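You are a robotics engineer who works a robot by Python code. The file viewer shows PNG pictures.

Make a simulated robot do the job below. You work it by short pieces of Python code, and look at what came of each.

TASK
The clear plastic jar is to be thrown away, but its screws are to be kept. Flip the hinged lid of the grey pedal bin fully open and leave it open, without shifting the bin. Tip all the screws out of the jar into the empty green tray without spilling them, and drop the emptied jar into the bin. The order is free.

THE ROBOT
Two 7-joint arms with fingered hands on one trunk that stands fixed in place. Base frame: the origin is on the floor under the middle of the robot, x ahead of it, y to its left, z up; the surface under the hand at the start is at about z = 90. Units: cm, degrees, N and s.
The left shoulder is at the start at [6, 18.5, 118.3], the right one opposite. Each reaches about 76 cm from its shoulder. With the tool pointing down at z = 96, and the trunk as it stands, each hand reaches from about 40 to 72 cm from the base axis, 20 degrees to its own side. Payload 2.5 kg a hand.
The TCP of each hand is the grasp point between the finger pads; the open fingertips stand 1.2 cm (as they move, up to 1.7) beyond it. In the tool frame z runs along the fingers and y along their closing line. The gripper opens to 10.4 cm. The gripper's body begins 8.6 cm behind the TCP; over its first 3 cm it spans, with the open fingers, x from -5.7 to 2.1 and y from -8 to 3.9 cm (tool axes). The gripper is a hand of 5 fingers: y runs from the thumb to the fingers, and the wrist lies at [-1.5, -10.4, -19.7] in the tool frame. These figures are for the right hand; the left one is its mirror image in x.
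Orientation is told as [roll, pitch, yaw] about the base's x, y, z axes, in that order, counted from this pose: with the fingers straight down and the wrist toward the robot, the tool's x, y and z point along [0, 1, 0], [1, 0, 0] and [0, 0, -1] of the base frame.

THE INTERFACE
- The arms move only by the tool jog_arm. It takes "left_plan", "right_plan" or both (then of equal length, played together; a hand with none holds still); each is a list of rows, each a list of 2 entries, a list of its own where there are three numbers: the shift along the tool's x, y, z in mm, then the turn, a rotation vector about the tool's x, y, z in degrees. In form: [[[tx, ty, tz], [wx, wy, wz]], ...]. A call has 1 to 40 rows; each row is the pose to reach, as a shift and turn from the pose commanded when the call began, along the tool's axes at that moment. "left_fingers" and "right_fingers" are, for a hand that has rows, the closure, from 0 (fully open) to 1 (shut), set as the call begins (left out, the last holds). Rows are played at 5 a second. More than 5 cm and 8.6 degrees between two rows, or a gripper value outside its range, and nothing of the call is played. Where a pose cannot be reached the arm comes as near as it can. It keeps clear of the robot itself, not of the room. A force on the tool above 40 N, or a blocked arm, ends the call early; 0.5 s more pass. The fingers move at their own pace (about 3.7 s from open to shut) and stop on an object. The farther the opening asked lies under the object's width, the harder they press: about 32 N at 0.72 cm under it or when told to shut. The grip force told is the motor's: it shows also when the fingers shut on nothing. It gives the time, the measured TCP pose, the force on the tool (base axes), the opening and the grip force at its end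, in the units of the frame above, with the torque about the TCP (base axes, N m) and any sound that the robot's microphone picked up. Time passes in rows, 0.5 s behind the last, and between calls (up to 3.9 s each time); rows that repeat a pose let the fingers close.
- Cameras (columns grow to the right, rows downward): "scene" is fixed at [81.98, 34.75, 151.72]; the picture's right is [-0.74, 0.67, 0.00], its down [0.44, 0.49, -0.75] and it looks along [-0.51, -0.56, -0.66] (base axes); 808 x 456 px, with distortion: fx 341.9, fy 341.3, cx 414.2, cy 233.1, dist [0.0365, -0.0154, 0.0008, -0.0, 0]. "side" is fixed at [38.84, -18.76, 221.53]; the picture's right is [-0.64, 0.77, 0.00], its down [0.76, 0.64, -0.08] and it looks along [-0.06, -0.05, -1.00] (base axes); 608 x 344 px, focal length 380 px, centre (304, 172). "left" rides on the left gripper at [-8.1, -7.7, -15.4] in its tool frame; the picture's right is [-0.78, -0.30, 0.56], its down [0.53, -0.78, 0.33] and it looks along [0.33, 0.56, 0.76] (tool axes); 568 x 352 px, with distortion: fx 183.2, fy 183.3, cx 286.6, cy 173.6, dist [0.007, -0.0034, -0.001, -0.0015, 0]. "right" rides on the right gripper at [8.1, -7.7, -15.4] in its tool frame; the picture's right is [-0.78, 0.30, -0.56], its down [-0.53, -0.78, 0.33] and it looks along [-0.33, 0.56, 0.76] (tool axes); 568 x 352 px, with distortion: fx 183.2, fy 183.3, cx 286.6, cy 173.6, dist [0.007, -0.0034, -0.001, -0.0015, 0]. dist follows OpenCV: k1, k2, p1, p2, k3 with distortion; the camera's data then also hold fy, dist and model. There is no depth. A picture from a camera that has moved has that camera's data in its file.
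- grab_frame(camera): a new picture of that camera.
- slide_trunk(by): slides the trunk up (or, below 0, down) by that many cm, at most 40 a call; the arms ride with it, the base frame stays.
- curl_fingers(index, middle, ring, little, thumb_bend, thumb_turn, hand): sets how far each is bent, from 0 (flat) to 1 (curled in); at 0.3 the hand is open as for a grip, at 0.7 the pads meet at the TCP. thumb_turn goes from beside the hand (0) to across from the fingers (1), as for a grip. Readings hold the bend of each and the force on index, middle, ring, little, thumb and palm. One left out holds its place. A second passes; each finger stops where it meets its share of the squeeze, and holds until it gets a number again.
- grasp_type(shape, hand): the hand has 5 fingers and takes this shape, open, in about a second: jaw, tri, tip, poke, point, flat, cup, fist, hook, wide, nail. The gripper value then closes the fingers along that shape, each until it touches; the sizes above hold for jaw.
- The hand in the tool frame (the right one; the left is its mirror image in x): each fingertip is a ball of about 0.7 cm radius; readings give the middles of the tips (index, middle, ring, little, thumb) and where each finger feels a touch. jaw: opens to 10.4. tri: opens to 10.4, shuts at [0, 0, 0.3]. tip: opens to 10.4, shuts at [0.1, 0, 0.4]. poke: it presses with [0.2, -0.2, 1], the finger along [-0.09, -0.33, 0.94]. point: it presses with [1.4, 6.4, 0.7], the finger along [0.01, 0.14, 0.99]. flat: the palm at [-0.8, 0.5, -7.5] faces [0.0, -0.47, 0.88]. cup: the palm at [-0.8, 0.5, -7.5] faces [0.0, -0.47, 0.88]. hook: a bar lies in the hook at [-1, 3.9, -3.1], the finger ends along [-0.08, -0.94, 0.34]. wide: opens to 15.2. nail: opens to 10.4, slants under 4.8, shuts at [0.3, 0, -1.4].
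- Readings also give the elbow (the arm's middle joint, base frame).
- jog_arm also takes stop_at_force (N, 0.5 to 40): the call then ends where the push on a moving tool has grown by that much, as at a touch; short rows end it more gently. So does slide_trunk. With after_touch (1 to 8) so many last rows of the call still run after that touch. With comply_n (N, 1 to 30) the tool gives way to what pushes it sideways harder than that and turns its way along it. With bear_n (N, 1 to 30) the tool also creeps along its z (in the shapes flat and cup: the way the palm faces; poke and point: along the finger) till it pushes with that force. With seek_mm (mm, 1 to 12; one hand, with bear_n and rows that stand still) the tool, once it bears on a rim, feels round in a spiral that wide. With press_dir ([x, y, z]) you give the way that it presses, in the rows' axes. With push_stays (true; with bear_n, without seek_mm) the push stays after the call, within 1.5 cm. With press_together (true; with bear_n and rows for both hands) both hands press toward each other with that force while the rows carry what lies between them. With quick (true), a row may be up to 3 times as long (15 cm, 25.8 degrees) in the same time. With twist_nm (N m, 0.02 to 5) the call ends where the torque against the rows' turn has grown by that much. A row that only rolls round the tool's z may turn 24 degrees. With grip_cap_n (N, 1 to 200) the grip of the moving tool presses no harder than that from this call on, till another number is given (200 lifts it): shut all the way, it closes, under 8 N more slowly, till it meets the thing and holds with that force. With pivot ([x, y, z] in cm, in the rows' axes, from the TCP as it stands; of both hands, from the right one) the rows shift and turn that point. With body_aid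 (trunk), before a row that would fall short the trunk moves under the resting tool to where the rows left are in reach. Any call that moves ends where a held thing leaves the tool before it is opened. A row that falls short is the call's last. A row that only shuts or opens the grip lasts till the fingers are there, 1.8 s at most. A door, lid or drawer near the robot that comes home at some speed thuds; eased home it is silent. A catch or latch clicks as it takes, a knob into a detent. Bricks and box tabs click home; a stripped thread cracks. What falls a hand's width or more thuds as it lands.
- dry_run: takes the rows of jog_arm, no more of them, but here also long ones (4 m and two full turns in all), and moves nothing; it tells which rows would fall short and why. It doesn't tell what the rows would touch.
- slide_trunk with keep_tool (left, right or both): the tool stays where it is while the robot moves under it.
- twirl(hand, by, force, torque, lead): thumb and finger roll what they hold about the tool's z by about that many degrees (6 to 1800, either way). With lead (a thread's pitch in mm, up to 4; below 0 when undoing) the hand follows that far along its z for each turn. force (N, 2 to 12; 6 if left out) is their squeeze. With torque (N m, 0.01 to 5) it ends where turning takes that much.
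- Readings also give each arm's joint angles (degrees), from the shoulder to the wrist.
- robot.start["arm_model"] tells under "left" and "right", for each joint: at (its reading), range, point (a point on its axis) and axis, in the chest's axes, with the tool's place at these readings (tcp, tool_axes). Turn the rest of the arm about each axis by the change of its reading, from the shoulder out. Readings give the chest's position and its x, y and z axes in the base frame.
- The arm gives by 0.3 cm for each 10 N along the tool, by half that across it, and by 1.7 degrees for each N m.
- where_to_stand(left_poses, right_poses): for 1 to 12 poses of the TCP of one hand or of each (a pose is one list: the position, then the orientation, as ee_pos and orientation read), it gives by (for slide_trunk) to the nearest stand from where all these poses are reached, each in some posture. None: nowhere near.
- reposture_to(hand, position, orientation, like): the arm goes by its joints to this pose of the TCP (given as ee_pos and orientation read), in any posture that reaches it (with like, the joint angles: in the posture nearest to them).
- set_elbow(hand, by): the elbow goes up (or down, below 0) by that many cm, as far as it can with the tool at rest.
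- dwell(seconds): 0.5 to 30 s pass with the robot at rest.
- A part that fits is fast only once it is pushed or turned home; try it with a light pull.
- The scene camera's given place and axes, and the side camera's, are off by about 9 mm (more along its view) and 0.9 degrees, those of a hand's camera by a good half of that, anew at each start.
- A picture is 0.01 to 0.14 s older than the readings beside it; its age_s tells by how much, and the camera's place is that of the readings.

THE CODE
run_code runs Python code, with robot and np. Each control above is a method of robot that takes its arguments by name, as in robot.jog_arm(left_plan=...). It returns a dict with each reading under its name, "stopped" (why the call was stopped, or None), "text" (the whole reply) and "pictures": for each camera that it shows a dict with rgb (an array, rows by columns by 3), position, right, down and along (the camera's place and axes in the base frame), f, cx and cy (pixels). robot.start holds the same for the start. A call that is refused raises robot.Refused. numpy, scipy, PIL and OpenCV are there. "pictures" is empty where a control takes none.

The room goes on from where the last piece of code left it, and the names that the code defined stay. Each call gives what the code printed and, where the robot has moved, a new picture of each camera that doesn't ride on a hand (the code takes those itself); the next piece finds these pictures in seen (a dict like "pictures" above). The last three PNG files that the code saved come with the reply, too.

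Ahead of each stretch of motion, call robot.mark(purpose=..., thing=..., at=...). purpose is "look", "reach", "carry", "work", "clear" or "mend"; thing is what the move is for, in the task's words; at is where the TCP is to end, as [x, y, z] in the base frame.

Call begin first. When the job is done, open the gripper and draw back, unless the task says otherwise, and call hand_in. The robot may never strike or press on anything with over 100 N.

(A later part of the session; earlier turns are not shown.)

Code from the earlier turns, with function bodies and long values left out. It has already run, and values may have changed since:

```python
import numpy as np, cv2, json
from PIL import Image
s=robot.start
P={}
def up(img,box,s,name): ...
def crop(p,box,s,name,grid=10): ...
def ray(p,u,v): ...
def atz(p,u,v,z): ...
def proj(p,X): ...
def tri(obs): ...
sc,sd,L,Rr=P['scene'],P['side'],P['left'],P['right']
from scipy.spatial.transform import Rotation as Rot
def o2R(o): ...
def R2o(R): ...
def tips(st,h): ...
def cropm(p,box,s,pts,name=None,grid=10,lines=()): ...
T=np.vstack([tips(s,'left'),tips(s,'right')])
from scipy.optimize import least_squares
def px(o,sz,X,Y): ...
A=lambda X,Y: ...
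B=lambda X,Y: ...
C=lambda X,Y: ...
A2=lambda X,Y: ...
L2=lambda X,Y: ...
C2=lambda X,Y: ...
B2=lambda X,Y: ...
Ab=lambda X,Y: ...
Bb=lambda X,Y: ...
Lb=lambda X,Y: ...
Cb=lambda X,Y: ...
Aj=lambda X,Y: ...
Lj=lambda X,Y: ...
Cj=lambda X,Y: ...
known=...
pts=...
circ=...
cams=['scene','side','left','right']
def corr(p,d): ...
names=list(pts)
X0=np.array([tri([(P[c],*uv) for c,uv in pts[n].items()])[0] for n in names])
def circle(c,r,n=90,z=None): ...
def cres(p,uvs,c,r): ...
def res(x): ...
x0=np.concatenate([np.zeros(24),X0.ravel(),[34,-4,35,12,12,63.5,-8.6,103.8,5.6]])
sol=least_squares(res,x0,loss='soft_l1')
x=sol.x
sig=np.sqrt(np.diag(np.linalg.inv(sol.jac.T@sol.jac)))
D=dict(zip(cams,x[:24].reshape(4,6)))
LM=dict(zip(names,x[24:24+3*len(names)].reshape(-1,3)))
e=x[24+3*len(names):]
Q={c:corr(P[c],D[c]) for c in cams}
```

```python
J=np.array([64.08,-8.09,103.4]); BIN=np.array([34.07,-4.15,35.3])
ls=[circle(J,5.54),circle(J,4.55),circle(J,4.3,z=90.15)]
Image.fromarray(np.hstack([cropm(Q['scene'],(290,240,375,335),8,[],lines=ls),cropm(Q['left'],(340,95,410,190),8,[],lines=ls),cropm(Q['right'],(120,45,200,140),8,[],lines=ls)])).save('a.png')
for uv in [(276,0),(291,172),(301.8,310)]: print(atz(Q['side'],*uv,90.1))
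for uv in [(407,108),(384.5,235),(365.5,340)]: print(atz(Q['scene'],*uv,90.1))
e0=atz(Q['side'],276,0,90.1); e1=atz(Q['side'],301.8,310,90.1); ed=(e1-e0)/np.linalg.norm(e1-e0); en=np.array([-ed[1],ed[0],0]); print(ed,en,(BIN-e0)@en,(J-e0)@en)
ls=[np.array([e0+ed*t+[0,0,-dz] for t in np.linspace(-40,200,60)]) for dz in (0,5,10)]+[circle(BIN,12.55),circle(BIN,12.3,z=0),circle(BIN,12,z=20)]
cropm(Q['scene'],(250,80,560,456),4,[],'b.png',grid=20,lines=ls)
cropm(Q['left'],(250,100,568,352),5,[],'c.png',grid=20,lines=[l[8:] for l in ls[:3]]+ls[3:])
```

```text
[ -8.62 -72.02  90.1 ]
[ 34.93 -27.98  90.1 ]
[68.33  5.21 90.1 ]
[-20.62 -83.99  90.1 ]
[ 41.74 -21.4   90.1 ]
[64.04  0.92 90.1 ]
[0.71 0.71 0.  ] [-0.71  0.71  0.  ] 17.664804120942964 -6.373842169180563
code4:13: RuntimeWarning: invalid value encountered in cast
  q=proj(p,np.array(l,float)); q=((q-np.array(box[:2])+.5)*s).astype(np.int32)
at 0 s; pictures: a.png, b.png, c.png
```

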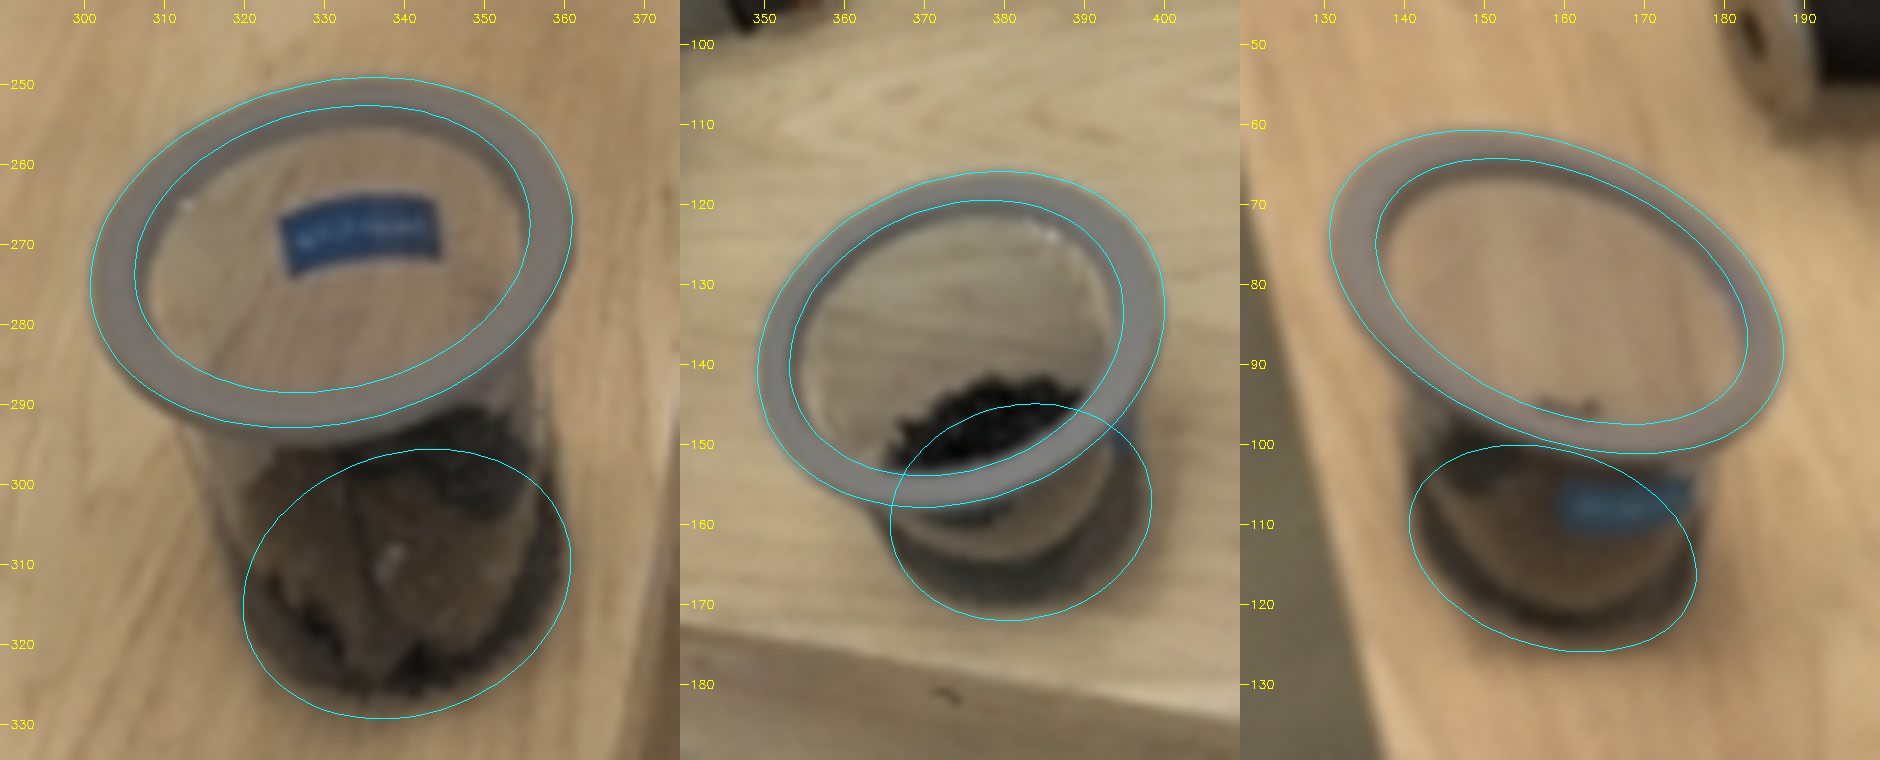

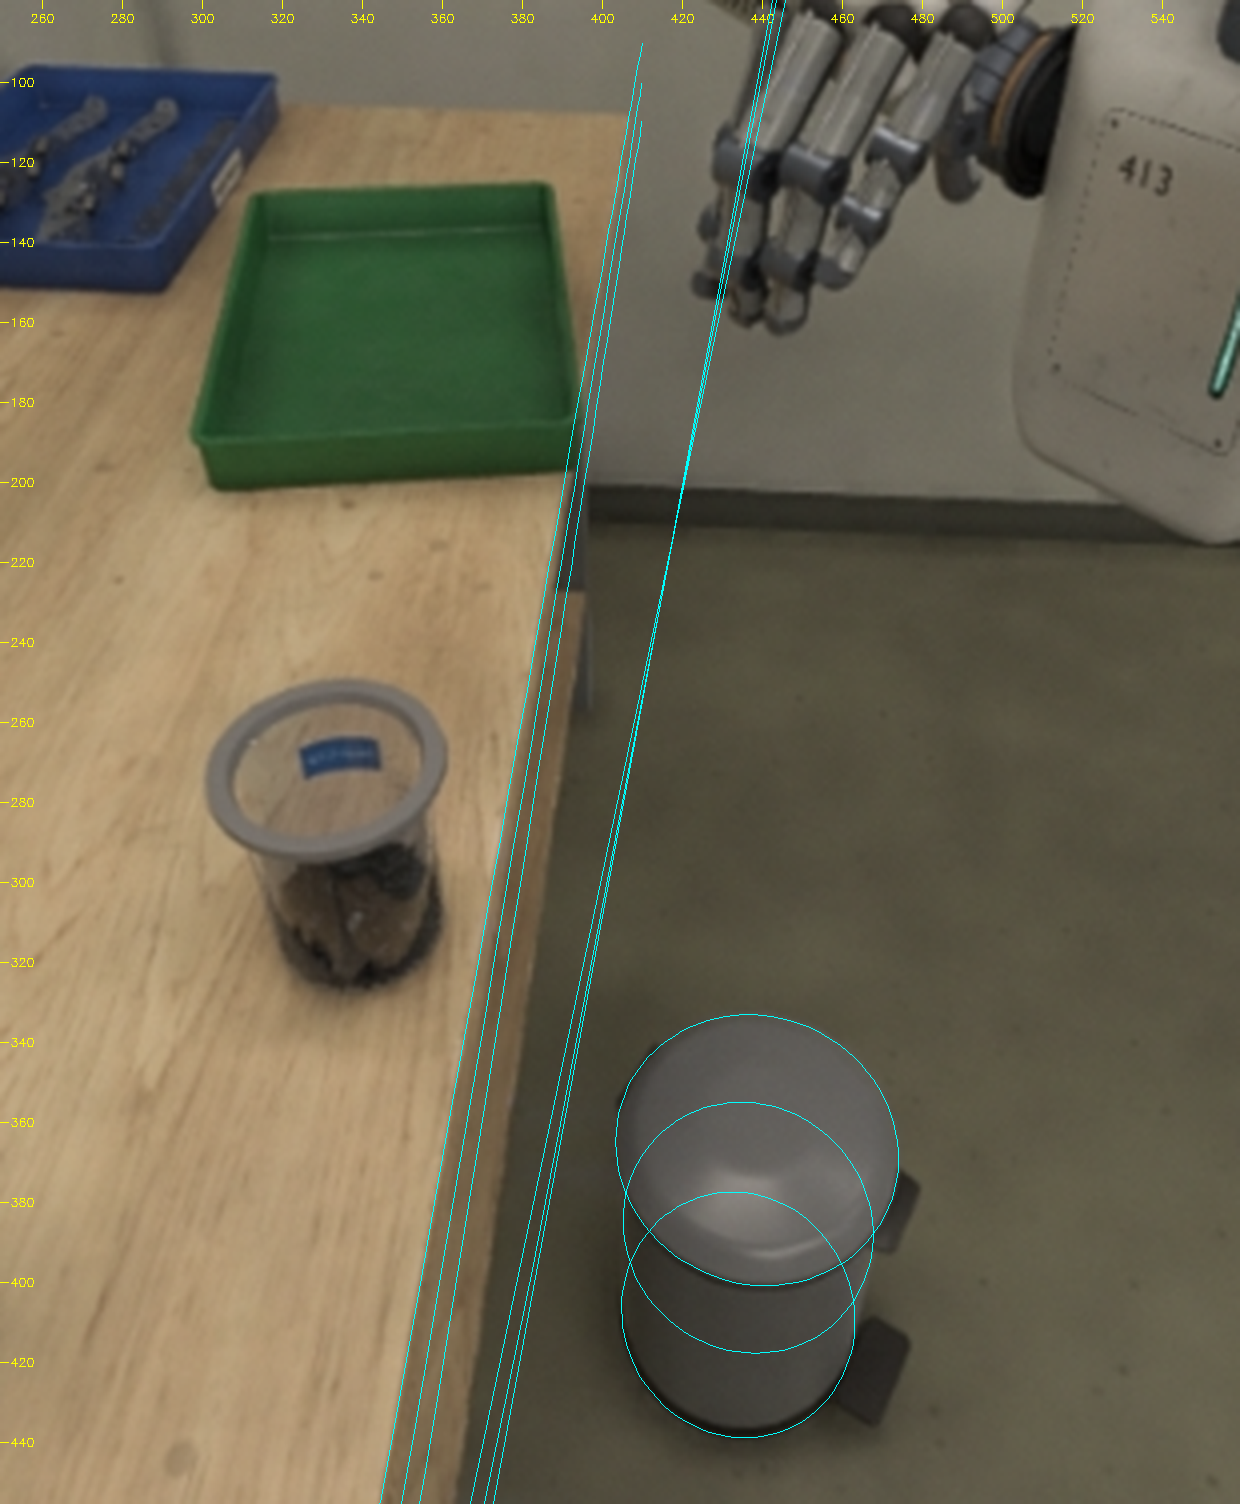

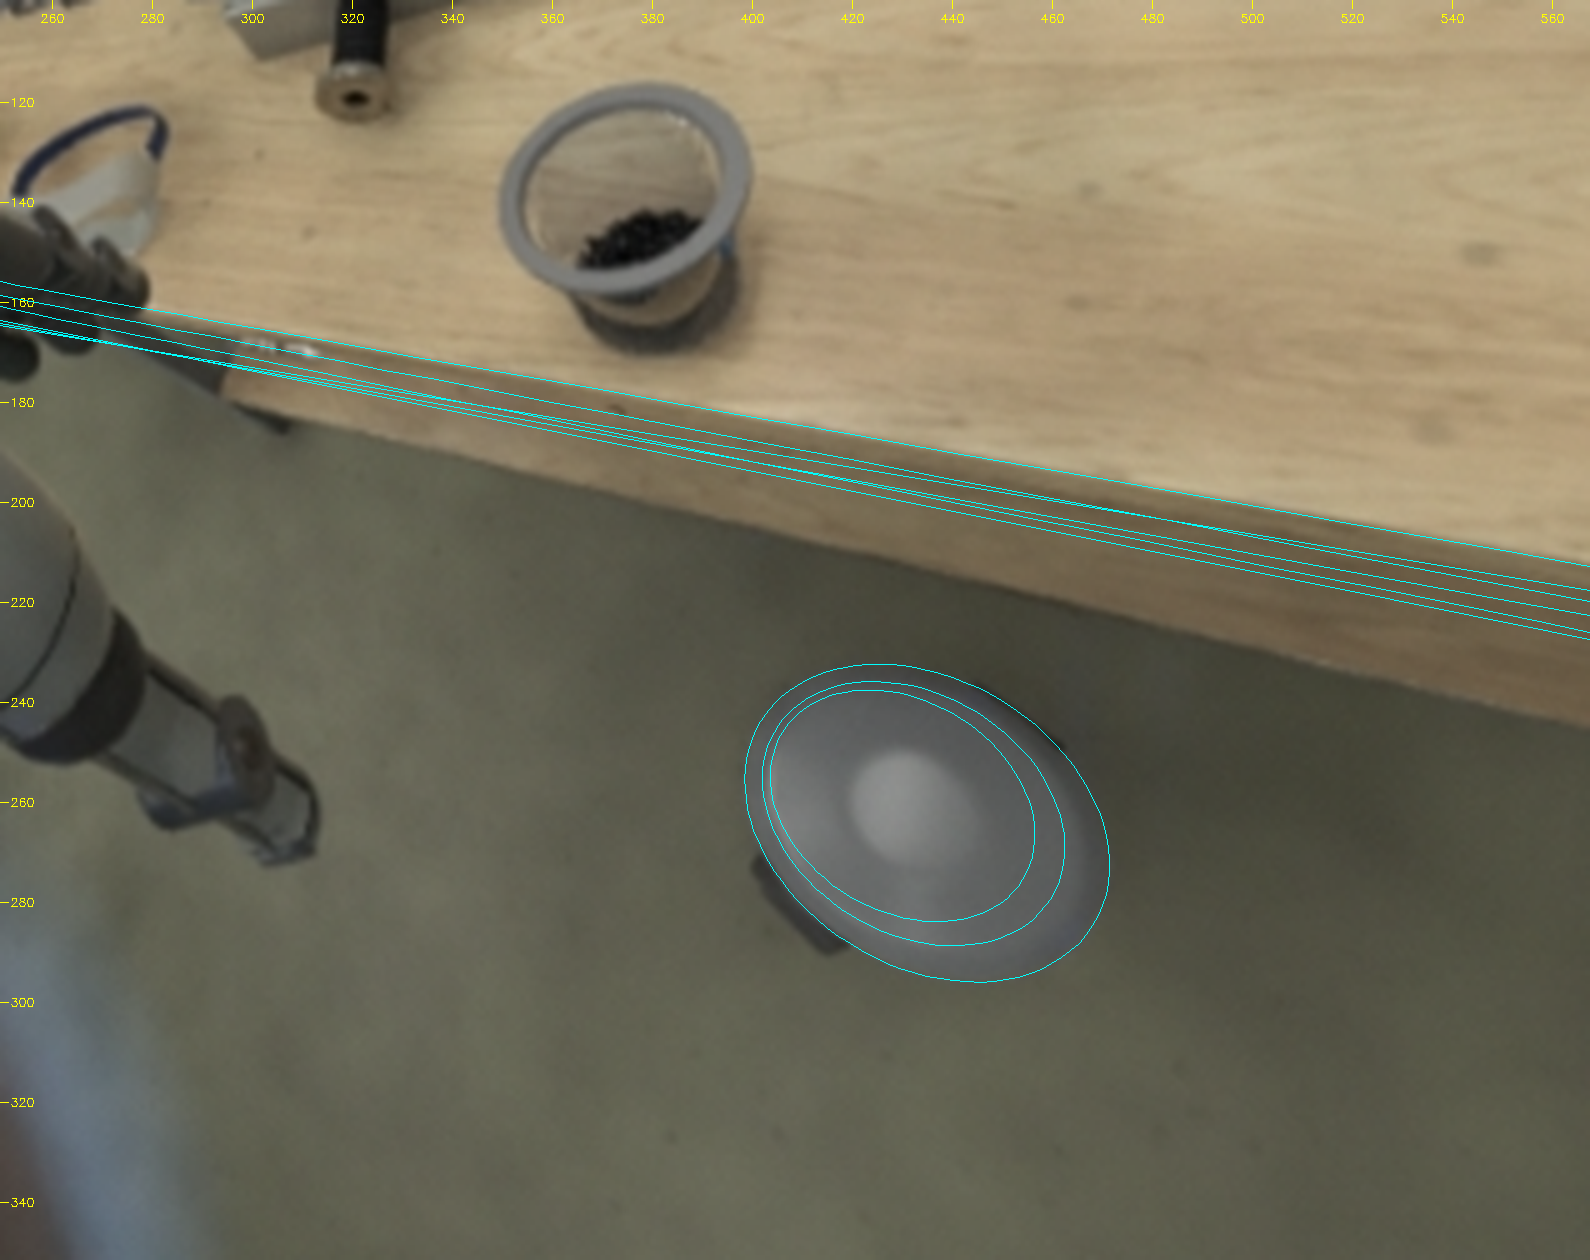

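```python
Rr0=o2R(s['right_orientation']); pr0=np.array(s['right_ee_pos'])
def onplane(p,uv,p0,n):
    o,r=ray(p,*uv); return o+r*((p0-o)@n)/(r@n)
for nm,xt,l in [('thumb',0,[(555,80),(620,240),(662,385),(687,468)]),('index',0.9,[(355,160),(322,365),(302,488),(292,562)])]:
    for a in l:
        X=onplane(Q['scene'],px((290,0),9,*a),pr0+Rr0[:,0]*xt,Rr0[:,0]); print(nm,Rr0.T@(X-pr0))
print('cm per crop px',((pr0-Q['scene']['position'])@Q['scene']['along'])/341.9/9)
AM=s['arm_model']
def rv(a,t):
    K=np.array([[0,-a[2],a[1]],[a[2],0,-a[0]],[-a[1],a[0],0]]); return np.eye(3)+np.sin(t)*K+(1-np.cos(t))*K@K
MOD={h:dict(at=np.array(m['at']),pt=np.array(m['point']),ax=np.array([np.array(a)/np.linalg.norm(a) for a in m['axis']]),tcp=np.array(m['tcp']),R=np.array(m['tool_axes']).T,rng=np.array(m['range'])) for h,m in AM.items()}
def fk(h,q,cz=118.2):
    m=MOD[h]; R=np.eye(3); t=np.array([0,0.1,cz]); ps=[];axs=[]
    for i in range(7):
        p=R@m['pt'][i]+t; a=R@m['ax'][i]; ps.append(p); axs.append(a)
        Ri=rv(a,np.radians(q[i]-m['at'][i])); R=Ri@R; t=Ri@(t-p)+p
    return R@m['tcp']+t,R@m['R'],np.array(ps),np.array(axs)
def ik(h,p,R,q0,cz=118.2,it=60,cent=0.0):
    q=np.array(q0,float); rg=MOD[h]['rng']; mid=rg.mean(1); half=(rg[:,1]-rg[:,0])/2
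    for k in range(it):
        pp,RR,ps,axs=fk(h,q,cz)
        er=np.concatenate([p-pp,20*Rot.from_matrix(R@RR.T).as_rotvec()])
        if np.linalg.norm(er)<.01 and k>3: break
        Jm=np.vstack([np.cross(axs,pp-ps).T,20*axs.T])
        u=(q-mid)/half
        free=np.ones(7)
        for _ in range(3):
            Jf=Jm*free; Ji=Jf.T@np.linalg.inv(Jf@Jf.T+.5*np.eye(6)); dq=Ji@er
            if k<3 and cent: dq=dq+free*((np.eye(7)-Ji@Jf)@(-cent*u**5))
            dq=np.degrees(dq); dq*=min(1,10/max(1e-9,np.abs(dq).max()))
            bad=((q+dq>rg[:,1])&(q>rg[:,1]-.01))|((q+dq<rg[:,0])&(q<rg[:,0]+.01))
            if not bad.any(): break
            free[bad]=0
        q=np.clip(q+dq,rg[:,0],rg[:,1])
    return q,np.linalg.norm(er)
def allik(h,p,R,cz=118.2,n=40,seed=0):
    g=np.random.default_rng(seed); rg=MOD[h]['rng']; out=[]
    for i in range(n):
        q,er=ik(h,p,R,g.uniform(rg[:,0],rg[:,1]),cz,it=90)
        if er<.05: out.append(q)
    return sorted(out,key=lambda q:(q[5]>0,q[2]))
def side_R(az,pitch=0):
    a=np.radians(az); z=np.array([np.cos(a),np.sin(a),0]); x=np.array([0,0,1.]); y=np.cross(z,x)
    return np.stack([x,y,z],1)
for az in (15,40):
    print('az',az)
    for q in allik('right',np.array([64.3,-8,97.5]),side_R(az),n=30): print(q.round(0),fk('right',q)[2][3])
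```

```text
thumb [-0.   -3.09 -8.17]
thumb [-0.   -4.48 -4.87]
thumb [ 0.   -5.34 -1.7 ]
thumb [-0.   -5.89  0.22]
index [ 0.9   2.88 -7.34]
index [ 0.9   4.43 -3.58]
index [ 0.9   5.4  -1.24]
index [0.9  5.95 0.22]
cm per crop px 0.02438277118598313
az 15
[  69.   14. -107.   71.  -16.  -86. -153.] [ 30.72 -22.86 108.09]
[  49.   14.  -74.   71.  -41.  -77. -171.] [ 26.49 -22.91 101.08]
[ 27.  -3. -31.  71. -74. -53. 172.] [ 19.88 -15.86  95.09]
[ 27.  -3. -31.  71. -74. -53. 172.] [ 19.87 -15.84  95.09]
[ 27.  -3. -31.  71. -74. -53. 172.] [ 19.87 -15.83  95.08]
[  21.  -23.   -2.   71. -103.  -31.  171.] [16.91 -7.78 95.81]
[  89.   -1. -146.   71. -161.   86.   53.] [ 32.93 -16.58 116.09]
[  88.   -0. -144.   71. -164.   86.   51.] [ 32.93 -17.2  115.64]
[ 33.   4. -44.  71. 117.  61.  -4.] [ 21.84 -18.86  96.25]
[ 21. -23.  -2.  71.  77.  32.  -9.] [16.93 -7.88 95.77]
[ 21. -23.  -2.  71.  77.  31.  -9.] [16.92 -7.83 95.79]
az 40
[  79.   26. -123.   80.  -28.  -64. -136.] [ 30.27 -28.89 112.36]
[  79.   27. -122.   80.  -28.  -64. -136.] [ 30.2  -28.98 112.22]
[  55.   31.  -83.   80.  -43.  -51. -158.] [ 25.73 -30.8  104.41]
[ 28.  18. -38.  80. -53. -29. 172.] [ 19.77 -25.47  95.98]
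[ 28.  18. -38.  80. -53. -29. 172.] [ 19.77 -25.47  95.98]
[ 28.  17. -36.  80. -53. -28. 171.] [ 19.57 -25.12  95.75]
[ 19.  -6.  -5.  80. -21. -10. 107.] [ 16.68 -15.53  93.49]
[ 39.  27. -58.  80. 130.  40.   7.] [ 22.47 -29.01  99.51]
[ 31.  21. -44.  80. 128.  32.  -3.] [ 20.54 -26.74  96.93]
[ 20.   1. -13.  80. 139.  14. -45.] [ 17.15 -18.37  93.53]
[ 19.  -7.  -4.  80. 164.  10. -79.] [ 16.63 -15.06  93.52]
[  19.  -14.    5.   80. -164.   10. -120.] [ 16.49 -12.23  94.01]
[  19.  -14.    5.   80. -163.   10. -121.] [ 16.49 -12.18  94.02]
[  19.  -15.    6.   80. -158.   10. -128.] [ 16.49 -11.66  94.16]
[  21.  -23.   17.   80. -136.   15. -160.] [16.77 -8.39 95.46]
[  21.  -23.   17.   80. -136.   15. -160.] [16.77 -8.38 95.47]
[  21.  -23.   17.   80. -136.   15. -160.] [16.77 -8.38 95.47]
[  21.  -23.   17.   80. -136.   15. -160.] [16.77 -8.38 95.47]
[  21.  -23.   17.   80. -136.   15. -160.] [16.77 -8.38 95.47]
at 0 s; pictures: none, as the robot has not moved
```

```python
def rows_from(p0,R0_,poses):
    return [[(R0_.T@(np.array(p)-p0)*10).round(2).tolist(),np.degrees(Rot.from_matrix(R0_.T@R).as_rotvec()).round(3).tolist()] for p,R in poses]
def side_R(az,pitch=0):
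    a=np.radians(az); z=np.array([np.cos(a),np.sin(a),0]); x=np.array([0,0,1.]); y=np.cross(z,x)
    return rv(y,-np.radians(pitch))@np.stack([x,y,z],1)
def hz(az): return np.array([np.cos(np.radians(az)),np.sin(np.radians(az)),0])
def pour_R(az,th,pitch=8): return rv(hz(az),np.radians(th))@side_R(az,pitch)
print(side_R(30,8))
G=np.array([64.1,-8.1,97.2])
az=30
poses=[(G-hz(az)*10+[0,0,3],side_R(az,8)),(G,side_R(az,8)),(G+[0,0,10],side_R(az,8)),(np.array([34,-50,107]),pour_R(-15,20)),(np.array([31,-52,103]),pour_R(-15,90)),(np.array([29,-56,104]),pour_R(-15,135))]
r=robot.dry_run(right_plan=rows_from(pr0,Rr0,poses)); print(r)
```

```text
[[ 0.12  0.5   0.86]
 [ 0.07 -0.87  0.5 ]
 [ 0.99 -0.   -0.14]]
{'stopped': None, 'text': 'right hand would fall short: row 1, 2, 3, 4, 5, 6 (row 1: joint 5 at its end (1 is at the shoulder); short by 12.2 cm and 29.0 degrees; another posture of the arm reaches the last pose; with body_aid the robot looks for a place from which the rows are in reach)\nright fingertips at the last pose, as now bent (base frame): [[30.3, -52.6, 99.6], [30.5, -51.3, 100.7], [30.2, -50.0, 101.9], [28.3, -48.8, 102.9], [28.1, -60.1, 108.3]]', 'right hand would fall short': 'row 1, 2, 3, 4, 5, 6 (row 1: joint 5 at its end (1 is at the shoulder); short by 12.2 cm and 29.0 degrees; another posture of the arm reaches the last pose; with body_aid the robot looks for a place from which the rows are in reach)', 'right fingertips at the last pose, as now bent (base frame)': [[30.3, -52.6, 99.6], [30.5, -51.3, 100.7], [30.2, -50.0, 101.9], [28.3, -48.8, 102.9], [28.1, -60.1, 108.3]], 'pictures': {}}
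at 0 s; pictures: scene, side
```

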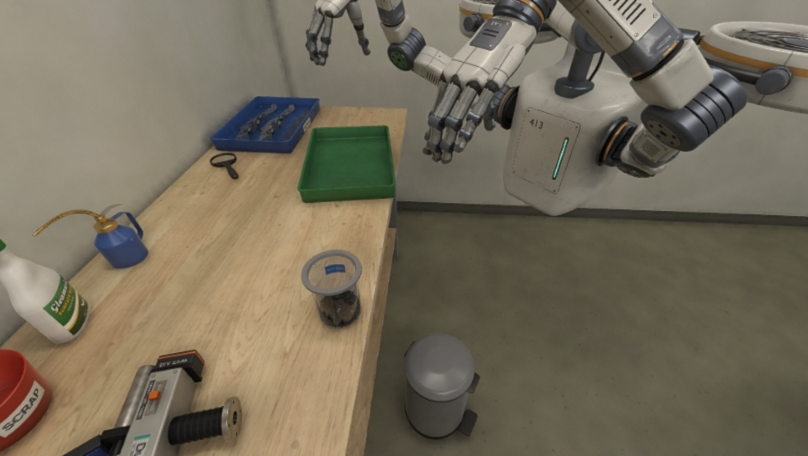

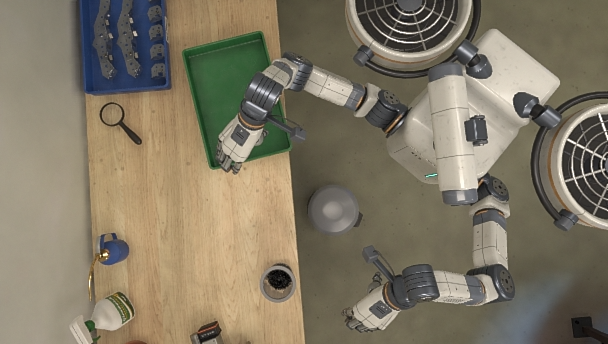

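```python
from scipy.spatial.transform import Slerp
def densify(poses,dp=2.5,da=6):
    out=[]
    for (p0,Ra),(p1,Rb) in zip(poses[:-1],poses[1:]):
        w=Rot.from_matrix(Ra.T@Rb).as_rotvec()
        n=max(1,int(np.ceil(max(np.linalg.norm(np.array(p1)-p0)/dp,np.degrees(np.linalg.norm(w))/da))))
        for k in range(1,n+1): out.append((np.array(p0)+(np.array(p1)-p0)*k/n,Ra@Rot.from_rotvec(w*k/n).as_matrix(),k==n))
    return out
def sim(h,q,poses,cz=118.2,cent=.15,all_=False):
    p,R,_,_=fk(h,q,cz); mx=0
    for pp,RR,last in densify([(p,R)]+list(poses)):
        q,er=ik(h,pp,RR,q,cz,cent=cent); mx=max(mx,er)
        if last or all_:
            ps=fk(h,q,cz)[2]; print(q.round(0),'err %.2f'%mx,'elb',ps[3].round(0),'wr',ps[5].round(0)); mx=0
    return q
qR=np.array(s['right_joint angles']); qL=np.array(s['left_joint angles'])
az=35
for like in ([60,35,-90,100,-40,-55,-150],[40,30,-60,100,120,50,7]):
    pre=(G-hz(az)*11+[0,0,9],side_R(az,12))
    q,er=ik('right',*pre,like); print('pre',q,er)
    for t in np.linspace(0,1,9):
        p,R,ps,_=fk('right',qR+(q-qR)*t); print('   ',p.round(0),ps[3].round(0))
    poses=[(G-hz(az)*8,side_R(az,8)),(G,side_R(az,8)),(G+[0,0,10],side_R(az,8)),(np.array([36,-48,107]),pour_R(-15,20)),(np.array([31,-52,103]),pour_R(-15,90)),(np.array([29,-56,104]),pour_R(-15,135)),(np.array([40,-40,112]),pour_R(0,45)),(np.array([48,-5,110]),side_R(40,10))]
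    sim('right',q,poses)
```

```text
pre [  88.58   55.54 -110.54  123.46   -8.81  -70.76 -171.97] 0.0011071026883439825
    [ 39. -36. 131.] [ 16. -42. 128.]
    [ 45. -28. 129.] [ 17. -41. 127.]
    [ 49. -19. 128.] [ 19. -41. 126.]
    [ 50. -11. 127.] [ 20. -41. 125.]
    [ 51.  -6. 127.] [ 21. -41. 123.]
    [ 52.  -4. 126.] [ 21. -40. 122.]
    [ 55.  -5. 122.] [ 22. -40. 120.]
    [ 57.  -9. 116.] [ 23. -40. 119.]
    [ 55. -14. 106.] [ 23. -40. 117.]
[  78.   42. -118.  105.  -24.  -72. -153.] err 0.00 elb [ 26. -35. 113.] wr [ 35. -15.  98.]
[  79.   28. -116.   85.  -17.  -65. -153.] err 0.00 elb [ 30. -29. 112.] wr [ 42. -11.  98.]
[  96.   31. -119.   97.   -2.  -66. -159.] err 0.00 elb [ 30. -31. 120.] wr [ 42. -11. 108.]
[  64.  114.  -90.  141.    0.  -73. -149.] err 0.00 elb [ -2. -44. 122.] wr [ 19. -34. 112.]
[  49.  134.  -90.  118.   19.   10. -104.] err 0.00 elb [ -7. -39. 129.] wr [ 12. -48. 113.]
[ 48. 123. -99.  87.  30.  60. -78.] err 0.00 elb [ -4. -42. 127.] wr [  8. -59. 110.]
[  18.  141.  -43.  142.   13.  -33. -108.] err 0.00 elb [  1. -36. 138.] wr [ 20. -34. 120.]
[ -66.  147.   49.  138.    4.  -91. -153.] err 3.72 elb [ 28. -32. 127.] wr [ 26. -10. 112.]
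pre [ 26.45  41.95 -38.11 123.09 164.    62.39 -35.38] 0.6302590087913444
    [ 39. -36. 131.] [ 16. -42. 128.]
    [ 36. -22. 127.] [ 19. -41. 126.]
    [ 28. -14. 129.] [ 21. -40. 123.]
    [ 23. -13. 136.] [ 23. -40. 120.]
    [ 26. -18. 143.] [ 24. -39. 116.]
    [ 37. -24. 144.] [ 23. -38. 112.]
    [ 49. -26. 135.] [ 22. -37. 107.]
    [ 56. -22. 120.] [ 20. -36. 104.]
    [ 55. -14. 106.] [ 17. -36. 100.]
[ 20.  33. -41. 105. 144.  47. -21.] err 0.00 elb [ 15. -32.  97.] wr [ 35. -15.  98.]
[ 31.  19. -43.  85. 142.  43. -23.] err 0.00 elb [ 21. -26.  97.] wr [ 42. -11.  98.]
[ 39.  21. -39.  97. 160.  54. -41.] err 0.00 elb [ 23. -27.  99.] wr [ 42. -11. 108.]
[ -4.   9.  35. 141. 164.  75. -60.] err 2.58 elb [  6. -24.  92.] wr [ 22. -31. 111.]
[ 113.   27.  105.  118.  119.   99. -141.] err 1.45 elb [ 28. -32. 127.] wr [ 12. -48. 113.]
[ 142.   55.  103.   87.   86.  100. -102.] err 0.00 elb [ 15. -42. 129.] wr [  8. -59. 110.]
[ 112.  -21.  100.  142.  138.   85. -161.] err 0.00 elb [ 30. -11. 128.] wr [ 20. -34. 120.]
[ 114.  -23.  135.  144.  164.  115. -172.] err 28.08 elb [ 30.  -9. 127.] wr [ 22. -28. 111.]
at 0 s; pictures: none, as the robot has not moved
```

```python
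f=np.array([-0.32,0.947,0]); f/=np.linalg.norm(f); Z=np.array([0,0,1.]); hx=np.cross(f,Z)  # hinge axis, ~ +X
H=np.array([38.07,-15.8,35.3])
def lid_R(el,yaw=0):
    # el: elevation of tool z; palm up, pointing at the bin
    z=-f*np.cos(np.radians(el))+Z*np.sin(np.radians(el)); x=-hx; y=np.cross(z,x)
    return rv(Z,np.radians(yaw))@np.stack([x,y,z],1)
print(lid_R(-14))
tipL=np.array([1.1,0.7,0.4])
def lidpose(th,r=25.6,off=-1.0,el=-14,yaw=0):
    a=np.radians(th); u=f*np.cos(a)+Z*np.sin(a); n=-f*np.sin(a)+Z*np.cos(a)
    R=lid_R(el,yaw); return H+u*r+n*off-R@tipL,R
pl0=np.array(s['left_ee_pos']); Rl0=o2R(s['left_orientation'])
dz=24
poses=[lidpose(0,31,-2.5),lidpose(0,25.8,-2.5)]+[lidpose(t) for t in (0,20,40,60,80,100,110)]
poses=[(p+Z*dz,R) for p,R in poses]
sim('left',qL,poses)
print(np.degrees(Rot.from_matrix(poses[0][1]@Rl0.T).as_rotvec()))
print(robot.dry_run(left_plan=rows_from(pl0,Rl0,poses))['text'])
for q in allik('left',*poses[0],n=30): print(q.round(0),fk('left',q)[2][3])
```

```text
[[-0.95 -0.08  0.31]
 [-0.32  0.23 -0.92]
 [ 0.   -0.97 -0.24]]
[   7.   34.  -59.   50.  -52.   30. -123.] err 0.00 elb [10. 32. 95.] wr [22. 29. 72.]
[  11.   30.  -64.   51.  -59.   25. -113.] err 0.00 elb [11. 30. 94.] wr [24. 24. 72.]
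[  11.   34.  -67.   59.  -62.   21. -106.] err 0.00 elb [11. 32. 95.] wr [24. 24. 74.]
[  33.   50.  -98.   90. -105.    7.  -40.] err 0.01 elb [ 16.  38. 102.] wr [25. 23. 83.]
[  23.   53.  -74.  109. -128.   29.  -19.] err 0.00 elb [ 13.  39. 102.] wr [26. 19. 91.]
[  26.   44.  -67.  117. -134.   48.   -8.] err 0.00 elb [ 16.  36. 100.] wr [28. 13. 97.]
[  34.   27.  -68.  111. -137.   59.   -1.] err 0.00 elb [21. 29. 98.] wr [ 31.   5. 100.]
[  44.   10.  -74.   93. -138.   57.    3.] err 0.00 elb [25. 21. 99.] wr [ 33.  -3. 100.]
[  48.    1.  -78.   80. -135.   52.    3.] err 0.00 elb [ 26.  17. 100.] wr [35. -7. 99.]
[-70.57  50.43  90.35]
every row is in reach
left fingertips at the last pose, as now bent (base frame): [[41.8, -21.6, 78.9], [40.3, -22.3, 78.8], [38.5, -22.4, 78.8], [36.5, -21.2, 79.5], [42.1, -24.4, 90.3]]
[  37.   31. -134.   50. -126.  -30.    3.] [19.22 31.34 98.31]
[ -0.  28. -36.  50. 103. -38.  64.] [ 7.48 30.4  93.89]
[ -3.  25. -26.  50.  93. -42.  65.] [ 6.58 29.1  93.26]
[ 32.  -9. 119.  50. -27. -71.  15.] [19.34 16.14 94.78]
[ 40.  -1. 147.  50. -50. -64.   5.] [22.27 19.36 96.58]
[  34.   33. -124.   50.   41.   27. -172.] [18.02 32.12 98.06]
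[  28.   36. -110.   50.   21.   25. -161.] [16.24 32.86 97.6 ]
[   9.   35.  -64.   50.  -46.   28. -126.] [10.53 32.63 95.5 ]
[  -2.   26.  -29.   50.  -84.   41. -116.] [ 6.81 29.47 93.42]
[  -5.   20.  -14.   50.  -98.   48. -116.] [ 5.87 27.32 92.57]
[  -5.   14.   -0.   50. -110.   54. -118.] [ 5.53 25.04 91.91]
[  -5.   10.    8.   50. -117.   57. -120.] [ 5.6  23.63 91.61]
[  -3.    3.   24.   50. -131.   64. -125.] [ 6.41 20.77 91.22]
[  -1.   -1.   36.   50. -140.   67. -129.] [ 7.39 19.06 91.17]
[   9.  -10.   64.   50. -164.   74. -141.] [11.07 15.92 91.75]
[  26.  -11.  105.   50.  164.   74. -159.] [17.37 15.3  93.86]
at 0 s; pictures: scene, side
```

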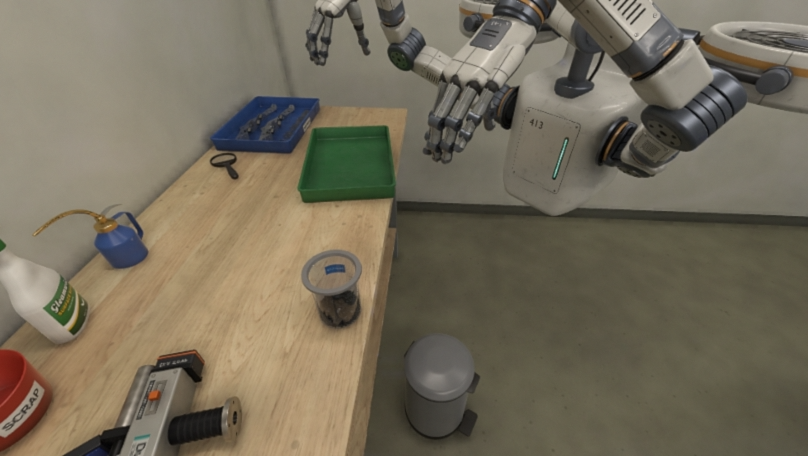

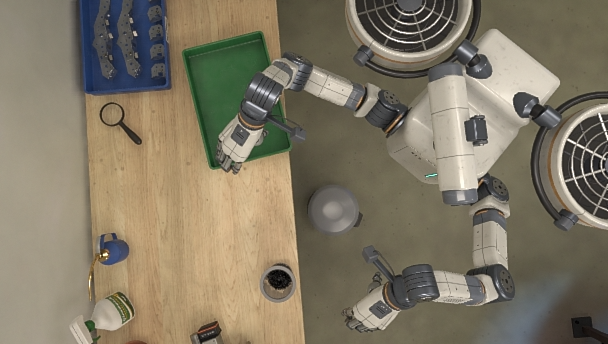

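```python
def show(r,hs=('left','right'),keys=('ee_pos','orientation','ft_force','joint angles','elbow')):
    global st
    st=r
    print('t',r.get('time'),'stopped',r.get('stopped'),'chest',r.get('chest position'))
    for h in hs: print(h,{k:r.get(h+'_'+k) for k in keys})
    for k in r:
        if not k.startswith(('left_','right_')) and k not in('time','stopped','text','pictures','chest position','chest axes','trunk travel left (down, up)'): print(k,r[k])
pv,Rv=lidpose(0,31,0.5)
robot.mark(purpose='reach',thing='hinged lid of the grey pedal bin',at=lidpose(0,25.8,-2)[0].round(1).tolist())
r=robot.curl_fingers(index=.7,middle=.7,ring=.7,little=.7,hand='left'); show(r,('left',),('bend','fingertips'))
r=robot.slide_trunk(by=-23); print(r['text']); st=r
```

```text
t 1.3 stopped None chest [-0.01, 0.1, 118.19]
left {'bend': [0.69, 0.65, 0.69, 0.55, 0.33, 0.97], 'fingertips': [[-0.61, 0.76, 0.41], [1.13, 1.07, 0.5], [2.71, 0.95, 0.07], [4.87, 2.24, -0.85], [-0.04, -5.93, 0.21]]}
time: 4.7
left_ee_pos: [47.35, 6.01, 107.35]
left_orientation: [0.1, 0.1, 0.1]
left_ft_force: [0.1, 0.5, 0.1]
left_wrist_torque: [0.0, -0.03, 0.01]
left_grip_width: 5.15
left_grip_force: 0.1
left_shape: fingers
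left_bend: [0.7, 0.7, 0.7, 0.55, 0.34, 0.97]
left_finger forces: [0.1, 0.0, 0.1, 0.0, 0.0, 0.0]
left_fingertips: [[-0.59, 0.72, 0.37], [1.08, 0.67, 0.41], [2.68, 0.69, -0.02], [4.94, 2.24, -0.73], [-0.04, -5.93, 0.21]]
left_joint angles: [126.8, 19.2, -74.3, 70.0, -95.7, 104.6, -129.9]
left_elbow: [26.87, 25.89, 111.29]
right_ee_pos: [38.59, -36.47, 108.11]
right_orientation: [0.0, 0.0, 0.1]
right_ft_force: [0.1, 0.6, -0.2]
right_wrist_torque: [0.0, 0.02, 0.01]
right_grip_width: 10.36
right_grip_force: 0.0
right_shape: jaw
right_bend: [0.3, 0.3, 0.3, 0.3, 0.3, 0.97]
right_finger forces: [0.0, 0.0, 0.0, 0.1, 0.0, 0.0]
right_fingertips: [[0.62, 5.84, 0.35], [-1.07, 5.94, 0.39], [-2.76, 5.94, 0.03], [-4.38, 5.71, -1.9], [0.01, -5.89, 0.21]]
right_joint angles: [130.4, 63.0, -67.6, 77.5, -94.2, 115.2, -166.1]
right_elbow: [16.24, -41.44, 104.98]
trunk travel left (down, up): [-34.8, 59.2]
chest position: [-0.04, -0.05, 95.33]
chest axes: [[1.0, 0.0, 0.0], [0.0, 1.0, 0.0], [0.0, 0.0, 1.0]]
at 5 s; pictures: scene, side
```

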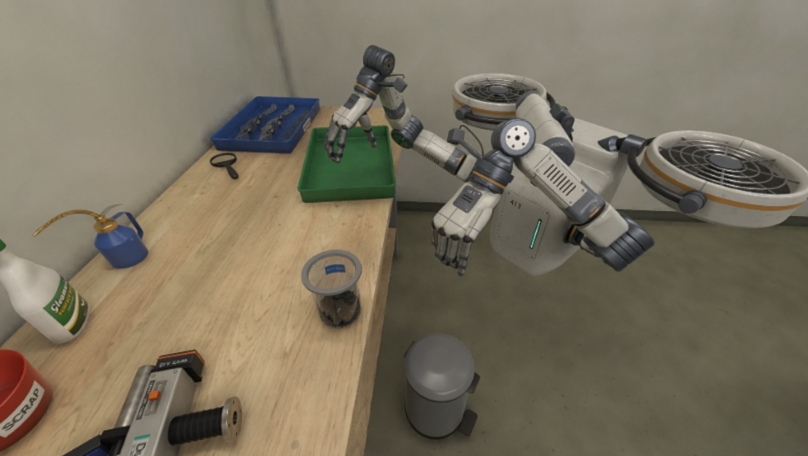

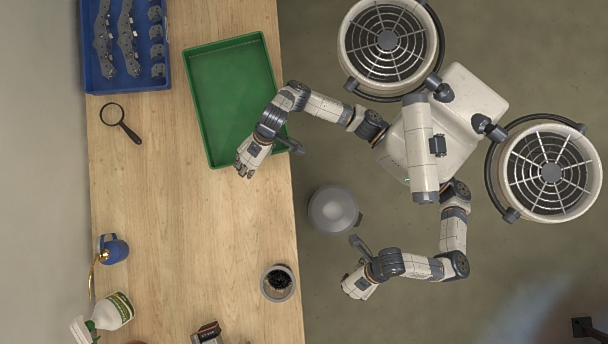

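```python
from scipy.interpolate import CubicSpline
from scipy.spatial.transform import RotationSpline
def meas(h,r=None):
    r=r or st; return np.array(r[h+'_ee_pos']),o2R(r[h+'_orientation'])
def retime(fn,dp=4.0,da=7.0,ease=.2,n=None):
    ts=np.linspace(0,1,400); Ps=[fn(t) for t in ts]
    c=[max(np.linalg.norm(b[0]-a[0])/dp,np.degrees(Rot.from_matrix(a[1].T@b[1]).magnitude())/da)+1e-9 for a,b in zip(Ps[:-1],Ps[1:])]
    S=np.concatenate([[0],np.cumsum(c)])
    if n is None: n=max(2,int(np.ceil(S[-1]/(1-ease))))
    u=np.linspace(0,1,1001); v=np.minimum(1,np.minimum(u,1-u)/max(ease,1e-6)); w=np.cumsum(v); w=(w-w[0])/(w[-1]-w[0])
    return [fn(np.interp(np.interp(k/n,u,w)*S[-1],S,ts)) for k in range(1,n+1)]
def spline(way):
    d=[max(np.linalg.norm(np.array(b[0])-a[0]),np.degrees(Rot.from_matrix(a[1].T@b[1]).magnitude())*.3)+1e-6 for a,b in zip(way[:-1],way[1:])]
    t=np.concatenate([[0],np.cumsum(d)]); t/=t[-1]
    cs=CubicSpline(t,np.array([w[0] for w in way]),bc_type='natural'); sl=Slerp(t,Rot.from_matrix(np.array([w[1] for w in way])))
    return lambda u:(cs(u),sl(min(1,max(0,u))).as_matrix())
CMD={h:meas(h) for h in('left','right')}
def dry(h,poses): return robot.dry_run(**{h+'_plan':rows_from(*CMD[h],poses)})['text']
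def go(h,poses,fingers=None,**kw):
    if fingers is not None: kw[h+'_fingers']=fingers
    r=robot.jog_arm(**{h+'_plan':rows_from(*CMD[h],poses)},**kw); show(r,(h,))
    CMD[h]=poses[-1] if not r['stopped'] else meas(h,r)
    p,R=meas(h,r); print('err',p-poses[-1][0],np.degrees(Rot.from_matrix(R@poses[-1][1].T).as_rotvec()))
    return r
def grab(c): return robot.grab_frame(camera=c)['pictures'][c]
P1={c:grab(c) for c in cams}; st1=st
pe,Re=lidpose(0,31,-1.5)
p0,Ra=CMD['left']; Rm=Slerp([0,1],Rot.from_matrix([Ra,Re]))(.62).as_matrix()
path=retime(spline([(p0,Ra),(p0+(pe-p0)*.62+f*6+np.array([3,0,0]),Rm),(pe,Re)]))
print(len(path)); t=dry('left',path); print(t)
ncl=lambda X:(63-(X[0]-X[1]))/2**.5
print(min(ncl(p+R@np.array([-8.1,-7.7,-15.4])) for p,R in path),min(ncl(p) for p,R in path))
if t.startswith('every row'):
    r=go('left',path)
    P2={c:grab(c) for c in cams}; st2=st
    up(P2['left']['rgb'],(0,0,568,352),3,'a.png')
```

```text
24
every row is in reach
left fingertips at the last pose, as now bent (base frame): [[29.9, 14.0, 33.7], [28.3, 13.4, 33.7], [26.7, 13.3, 33.8], [24.2, 13.7, 32.5], [29.8, 12.5, 40.2]]
15.054449833945398 15.469247086877902
t 9.9 stopped None chest [-0.04, -0.05, 95.29]
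left {'ee_pos': [29.41, 14.11, 34.58], 'orientation': [-1.5, 76.1, 107.1], 'ft_force': [-0.8, 0.3, 0.8], 'joint angles': [9.0, 34.2, -63.3, 48.6, -46.0, 29.2, -126.9], 'elbow': [10.6, 32.07, 72.23]}
left joints allow a turn about the tool's z of [30.0, -30.0]
err [ 0.29 -0.02  0.  ] [ 0.02 -0.37 -0.11]
at 10 s; pictures: scene, side, a.png
```

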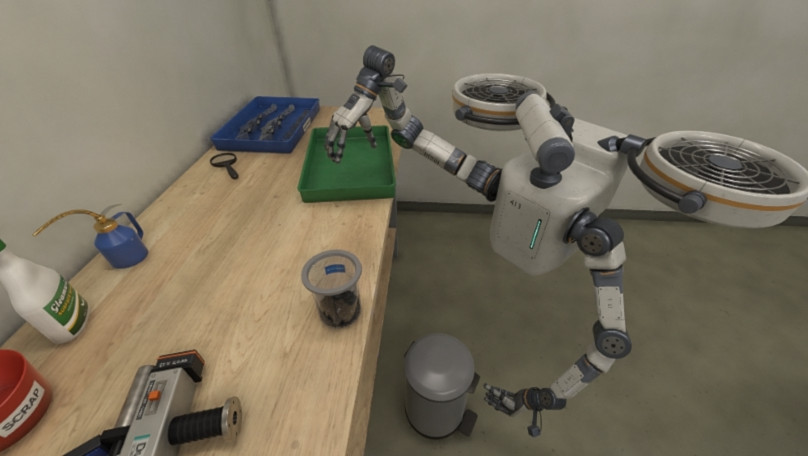

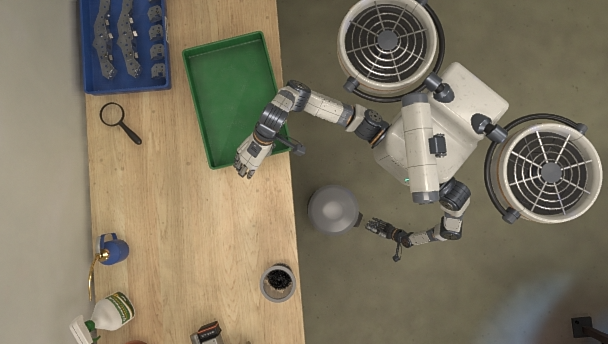

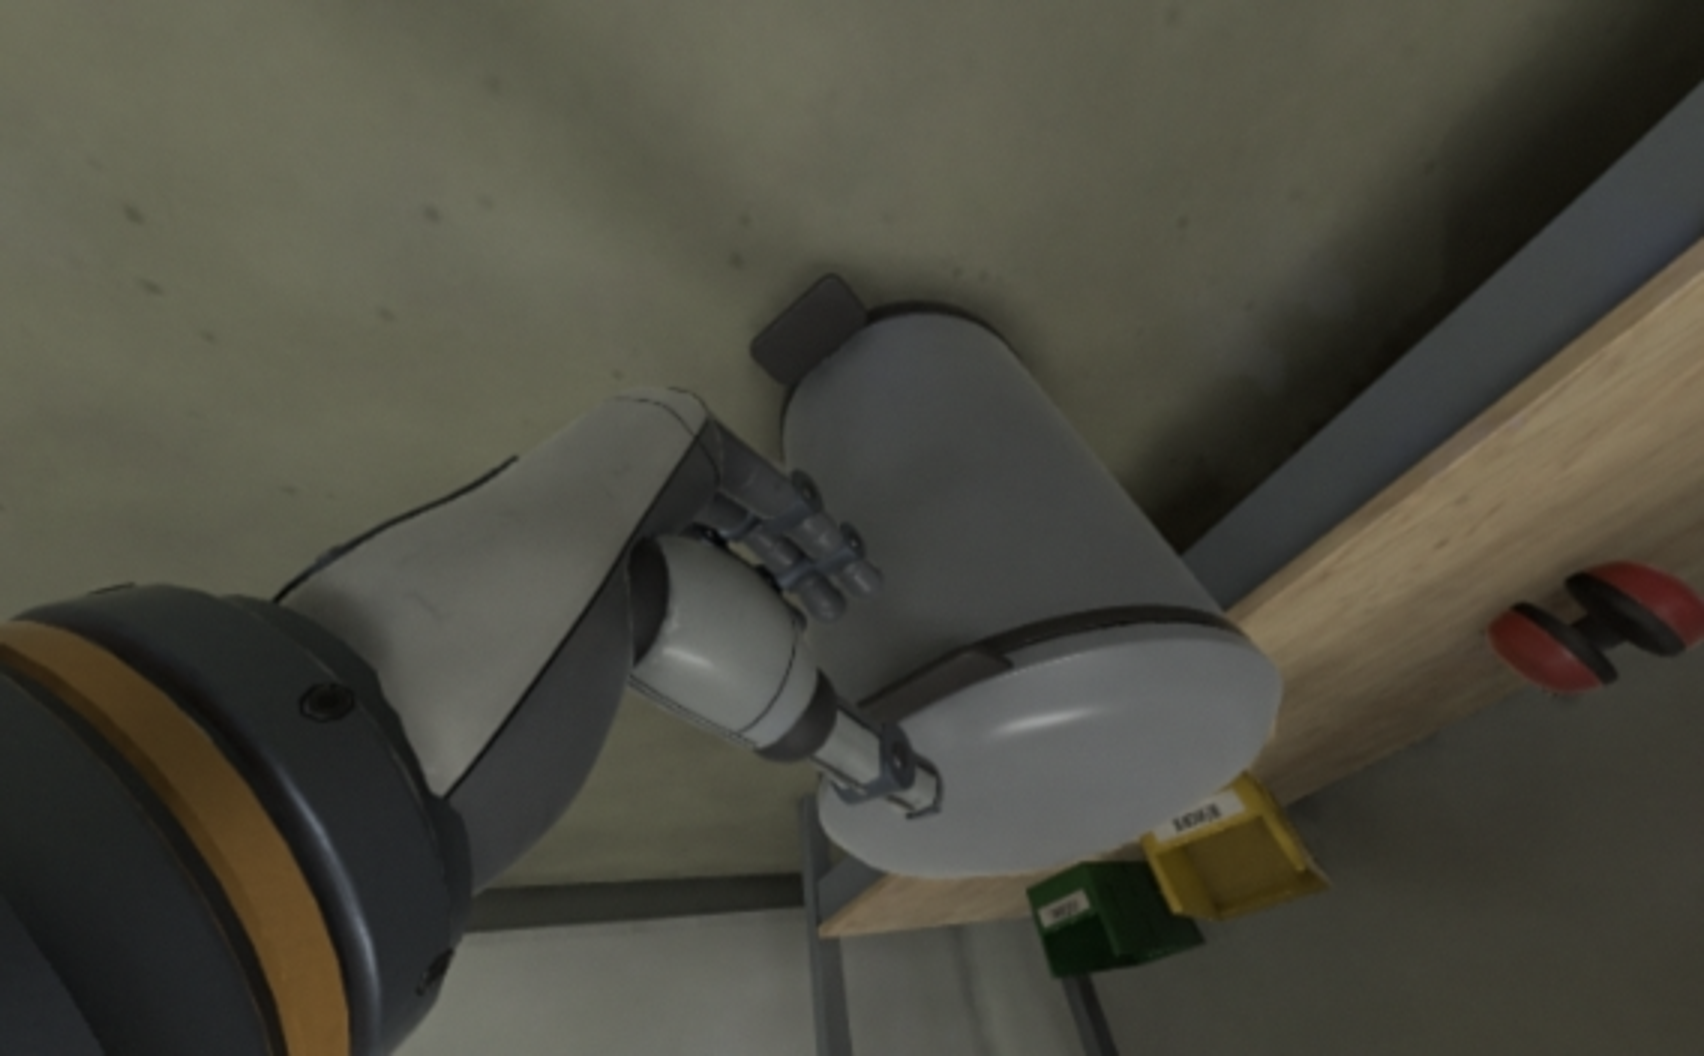

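```python
def cq(p,c): return corr(p,D[c])
def bright(p,g=1.8):
    q=dict(p); q['rgb']=np.clip(p['rgb'].astype(float)*g,0,255).astype(np.uint8); return q
Q2={c:cq(P2[c],c) for c in cams}
T2=tips(st2,'left'); print(T2, P2['left']['position'])
pl,Rl=meas('left'); print(Rl.T@(P2['left']['position']-pl), Rl0.T@(P['left']['position']-pl0))
pts2=list(T2)+[LM[k] for k in('tab1','tab2','h1','h2')]
cropm(bright(Q2['left']),(250,160,440,300),8,pts2,'a.png',lines=[circle(BIN,12.55)])
Image.fromarray(np.hstack([cropm(bright(Q2['scene']),(440,355,530,425),10,pts2),cropm(bright(Q2['side']),(330,190,400,260),10,pts2)])).save('b.png')
cropm(bright(Q2['left']),(235,75,370,175),10,[],'c.png',lines=[circle(BIN,12.3,z=0)])
```

```text
[[30.03 14.12 33.8 ]
 [28.47 13.54 33.82]
 [26.81 13.43 33.9 ]
 [24.34 13.72 32.55]
 [29.93 12.57 40.29]] [32.66 29.03 45.72]
[ -7.9   -7.62 -15.39] [ -8.24  -7.6  -15.49]
at 10 s; pictures: a.png, b.png, c.png
```

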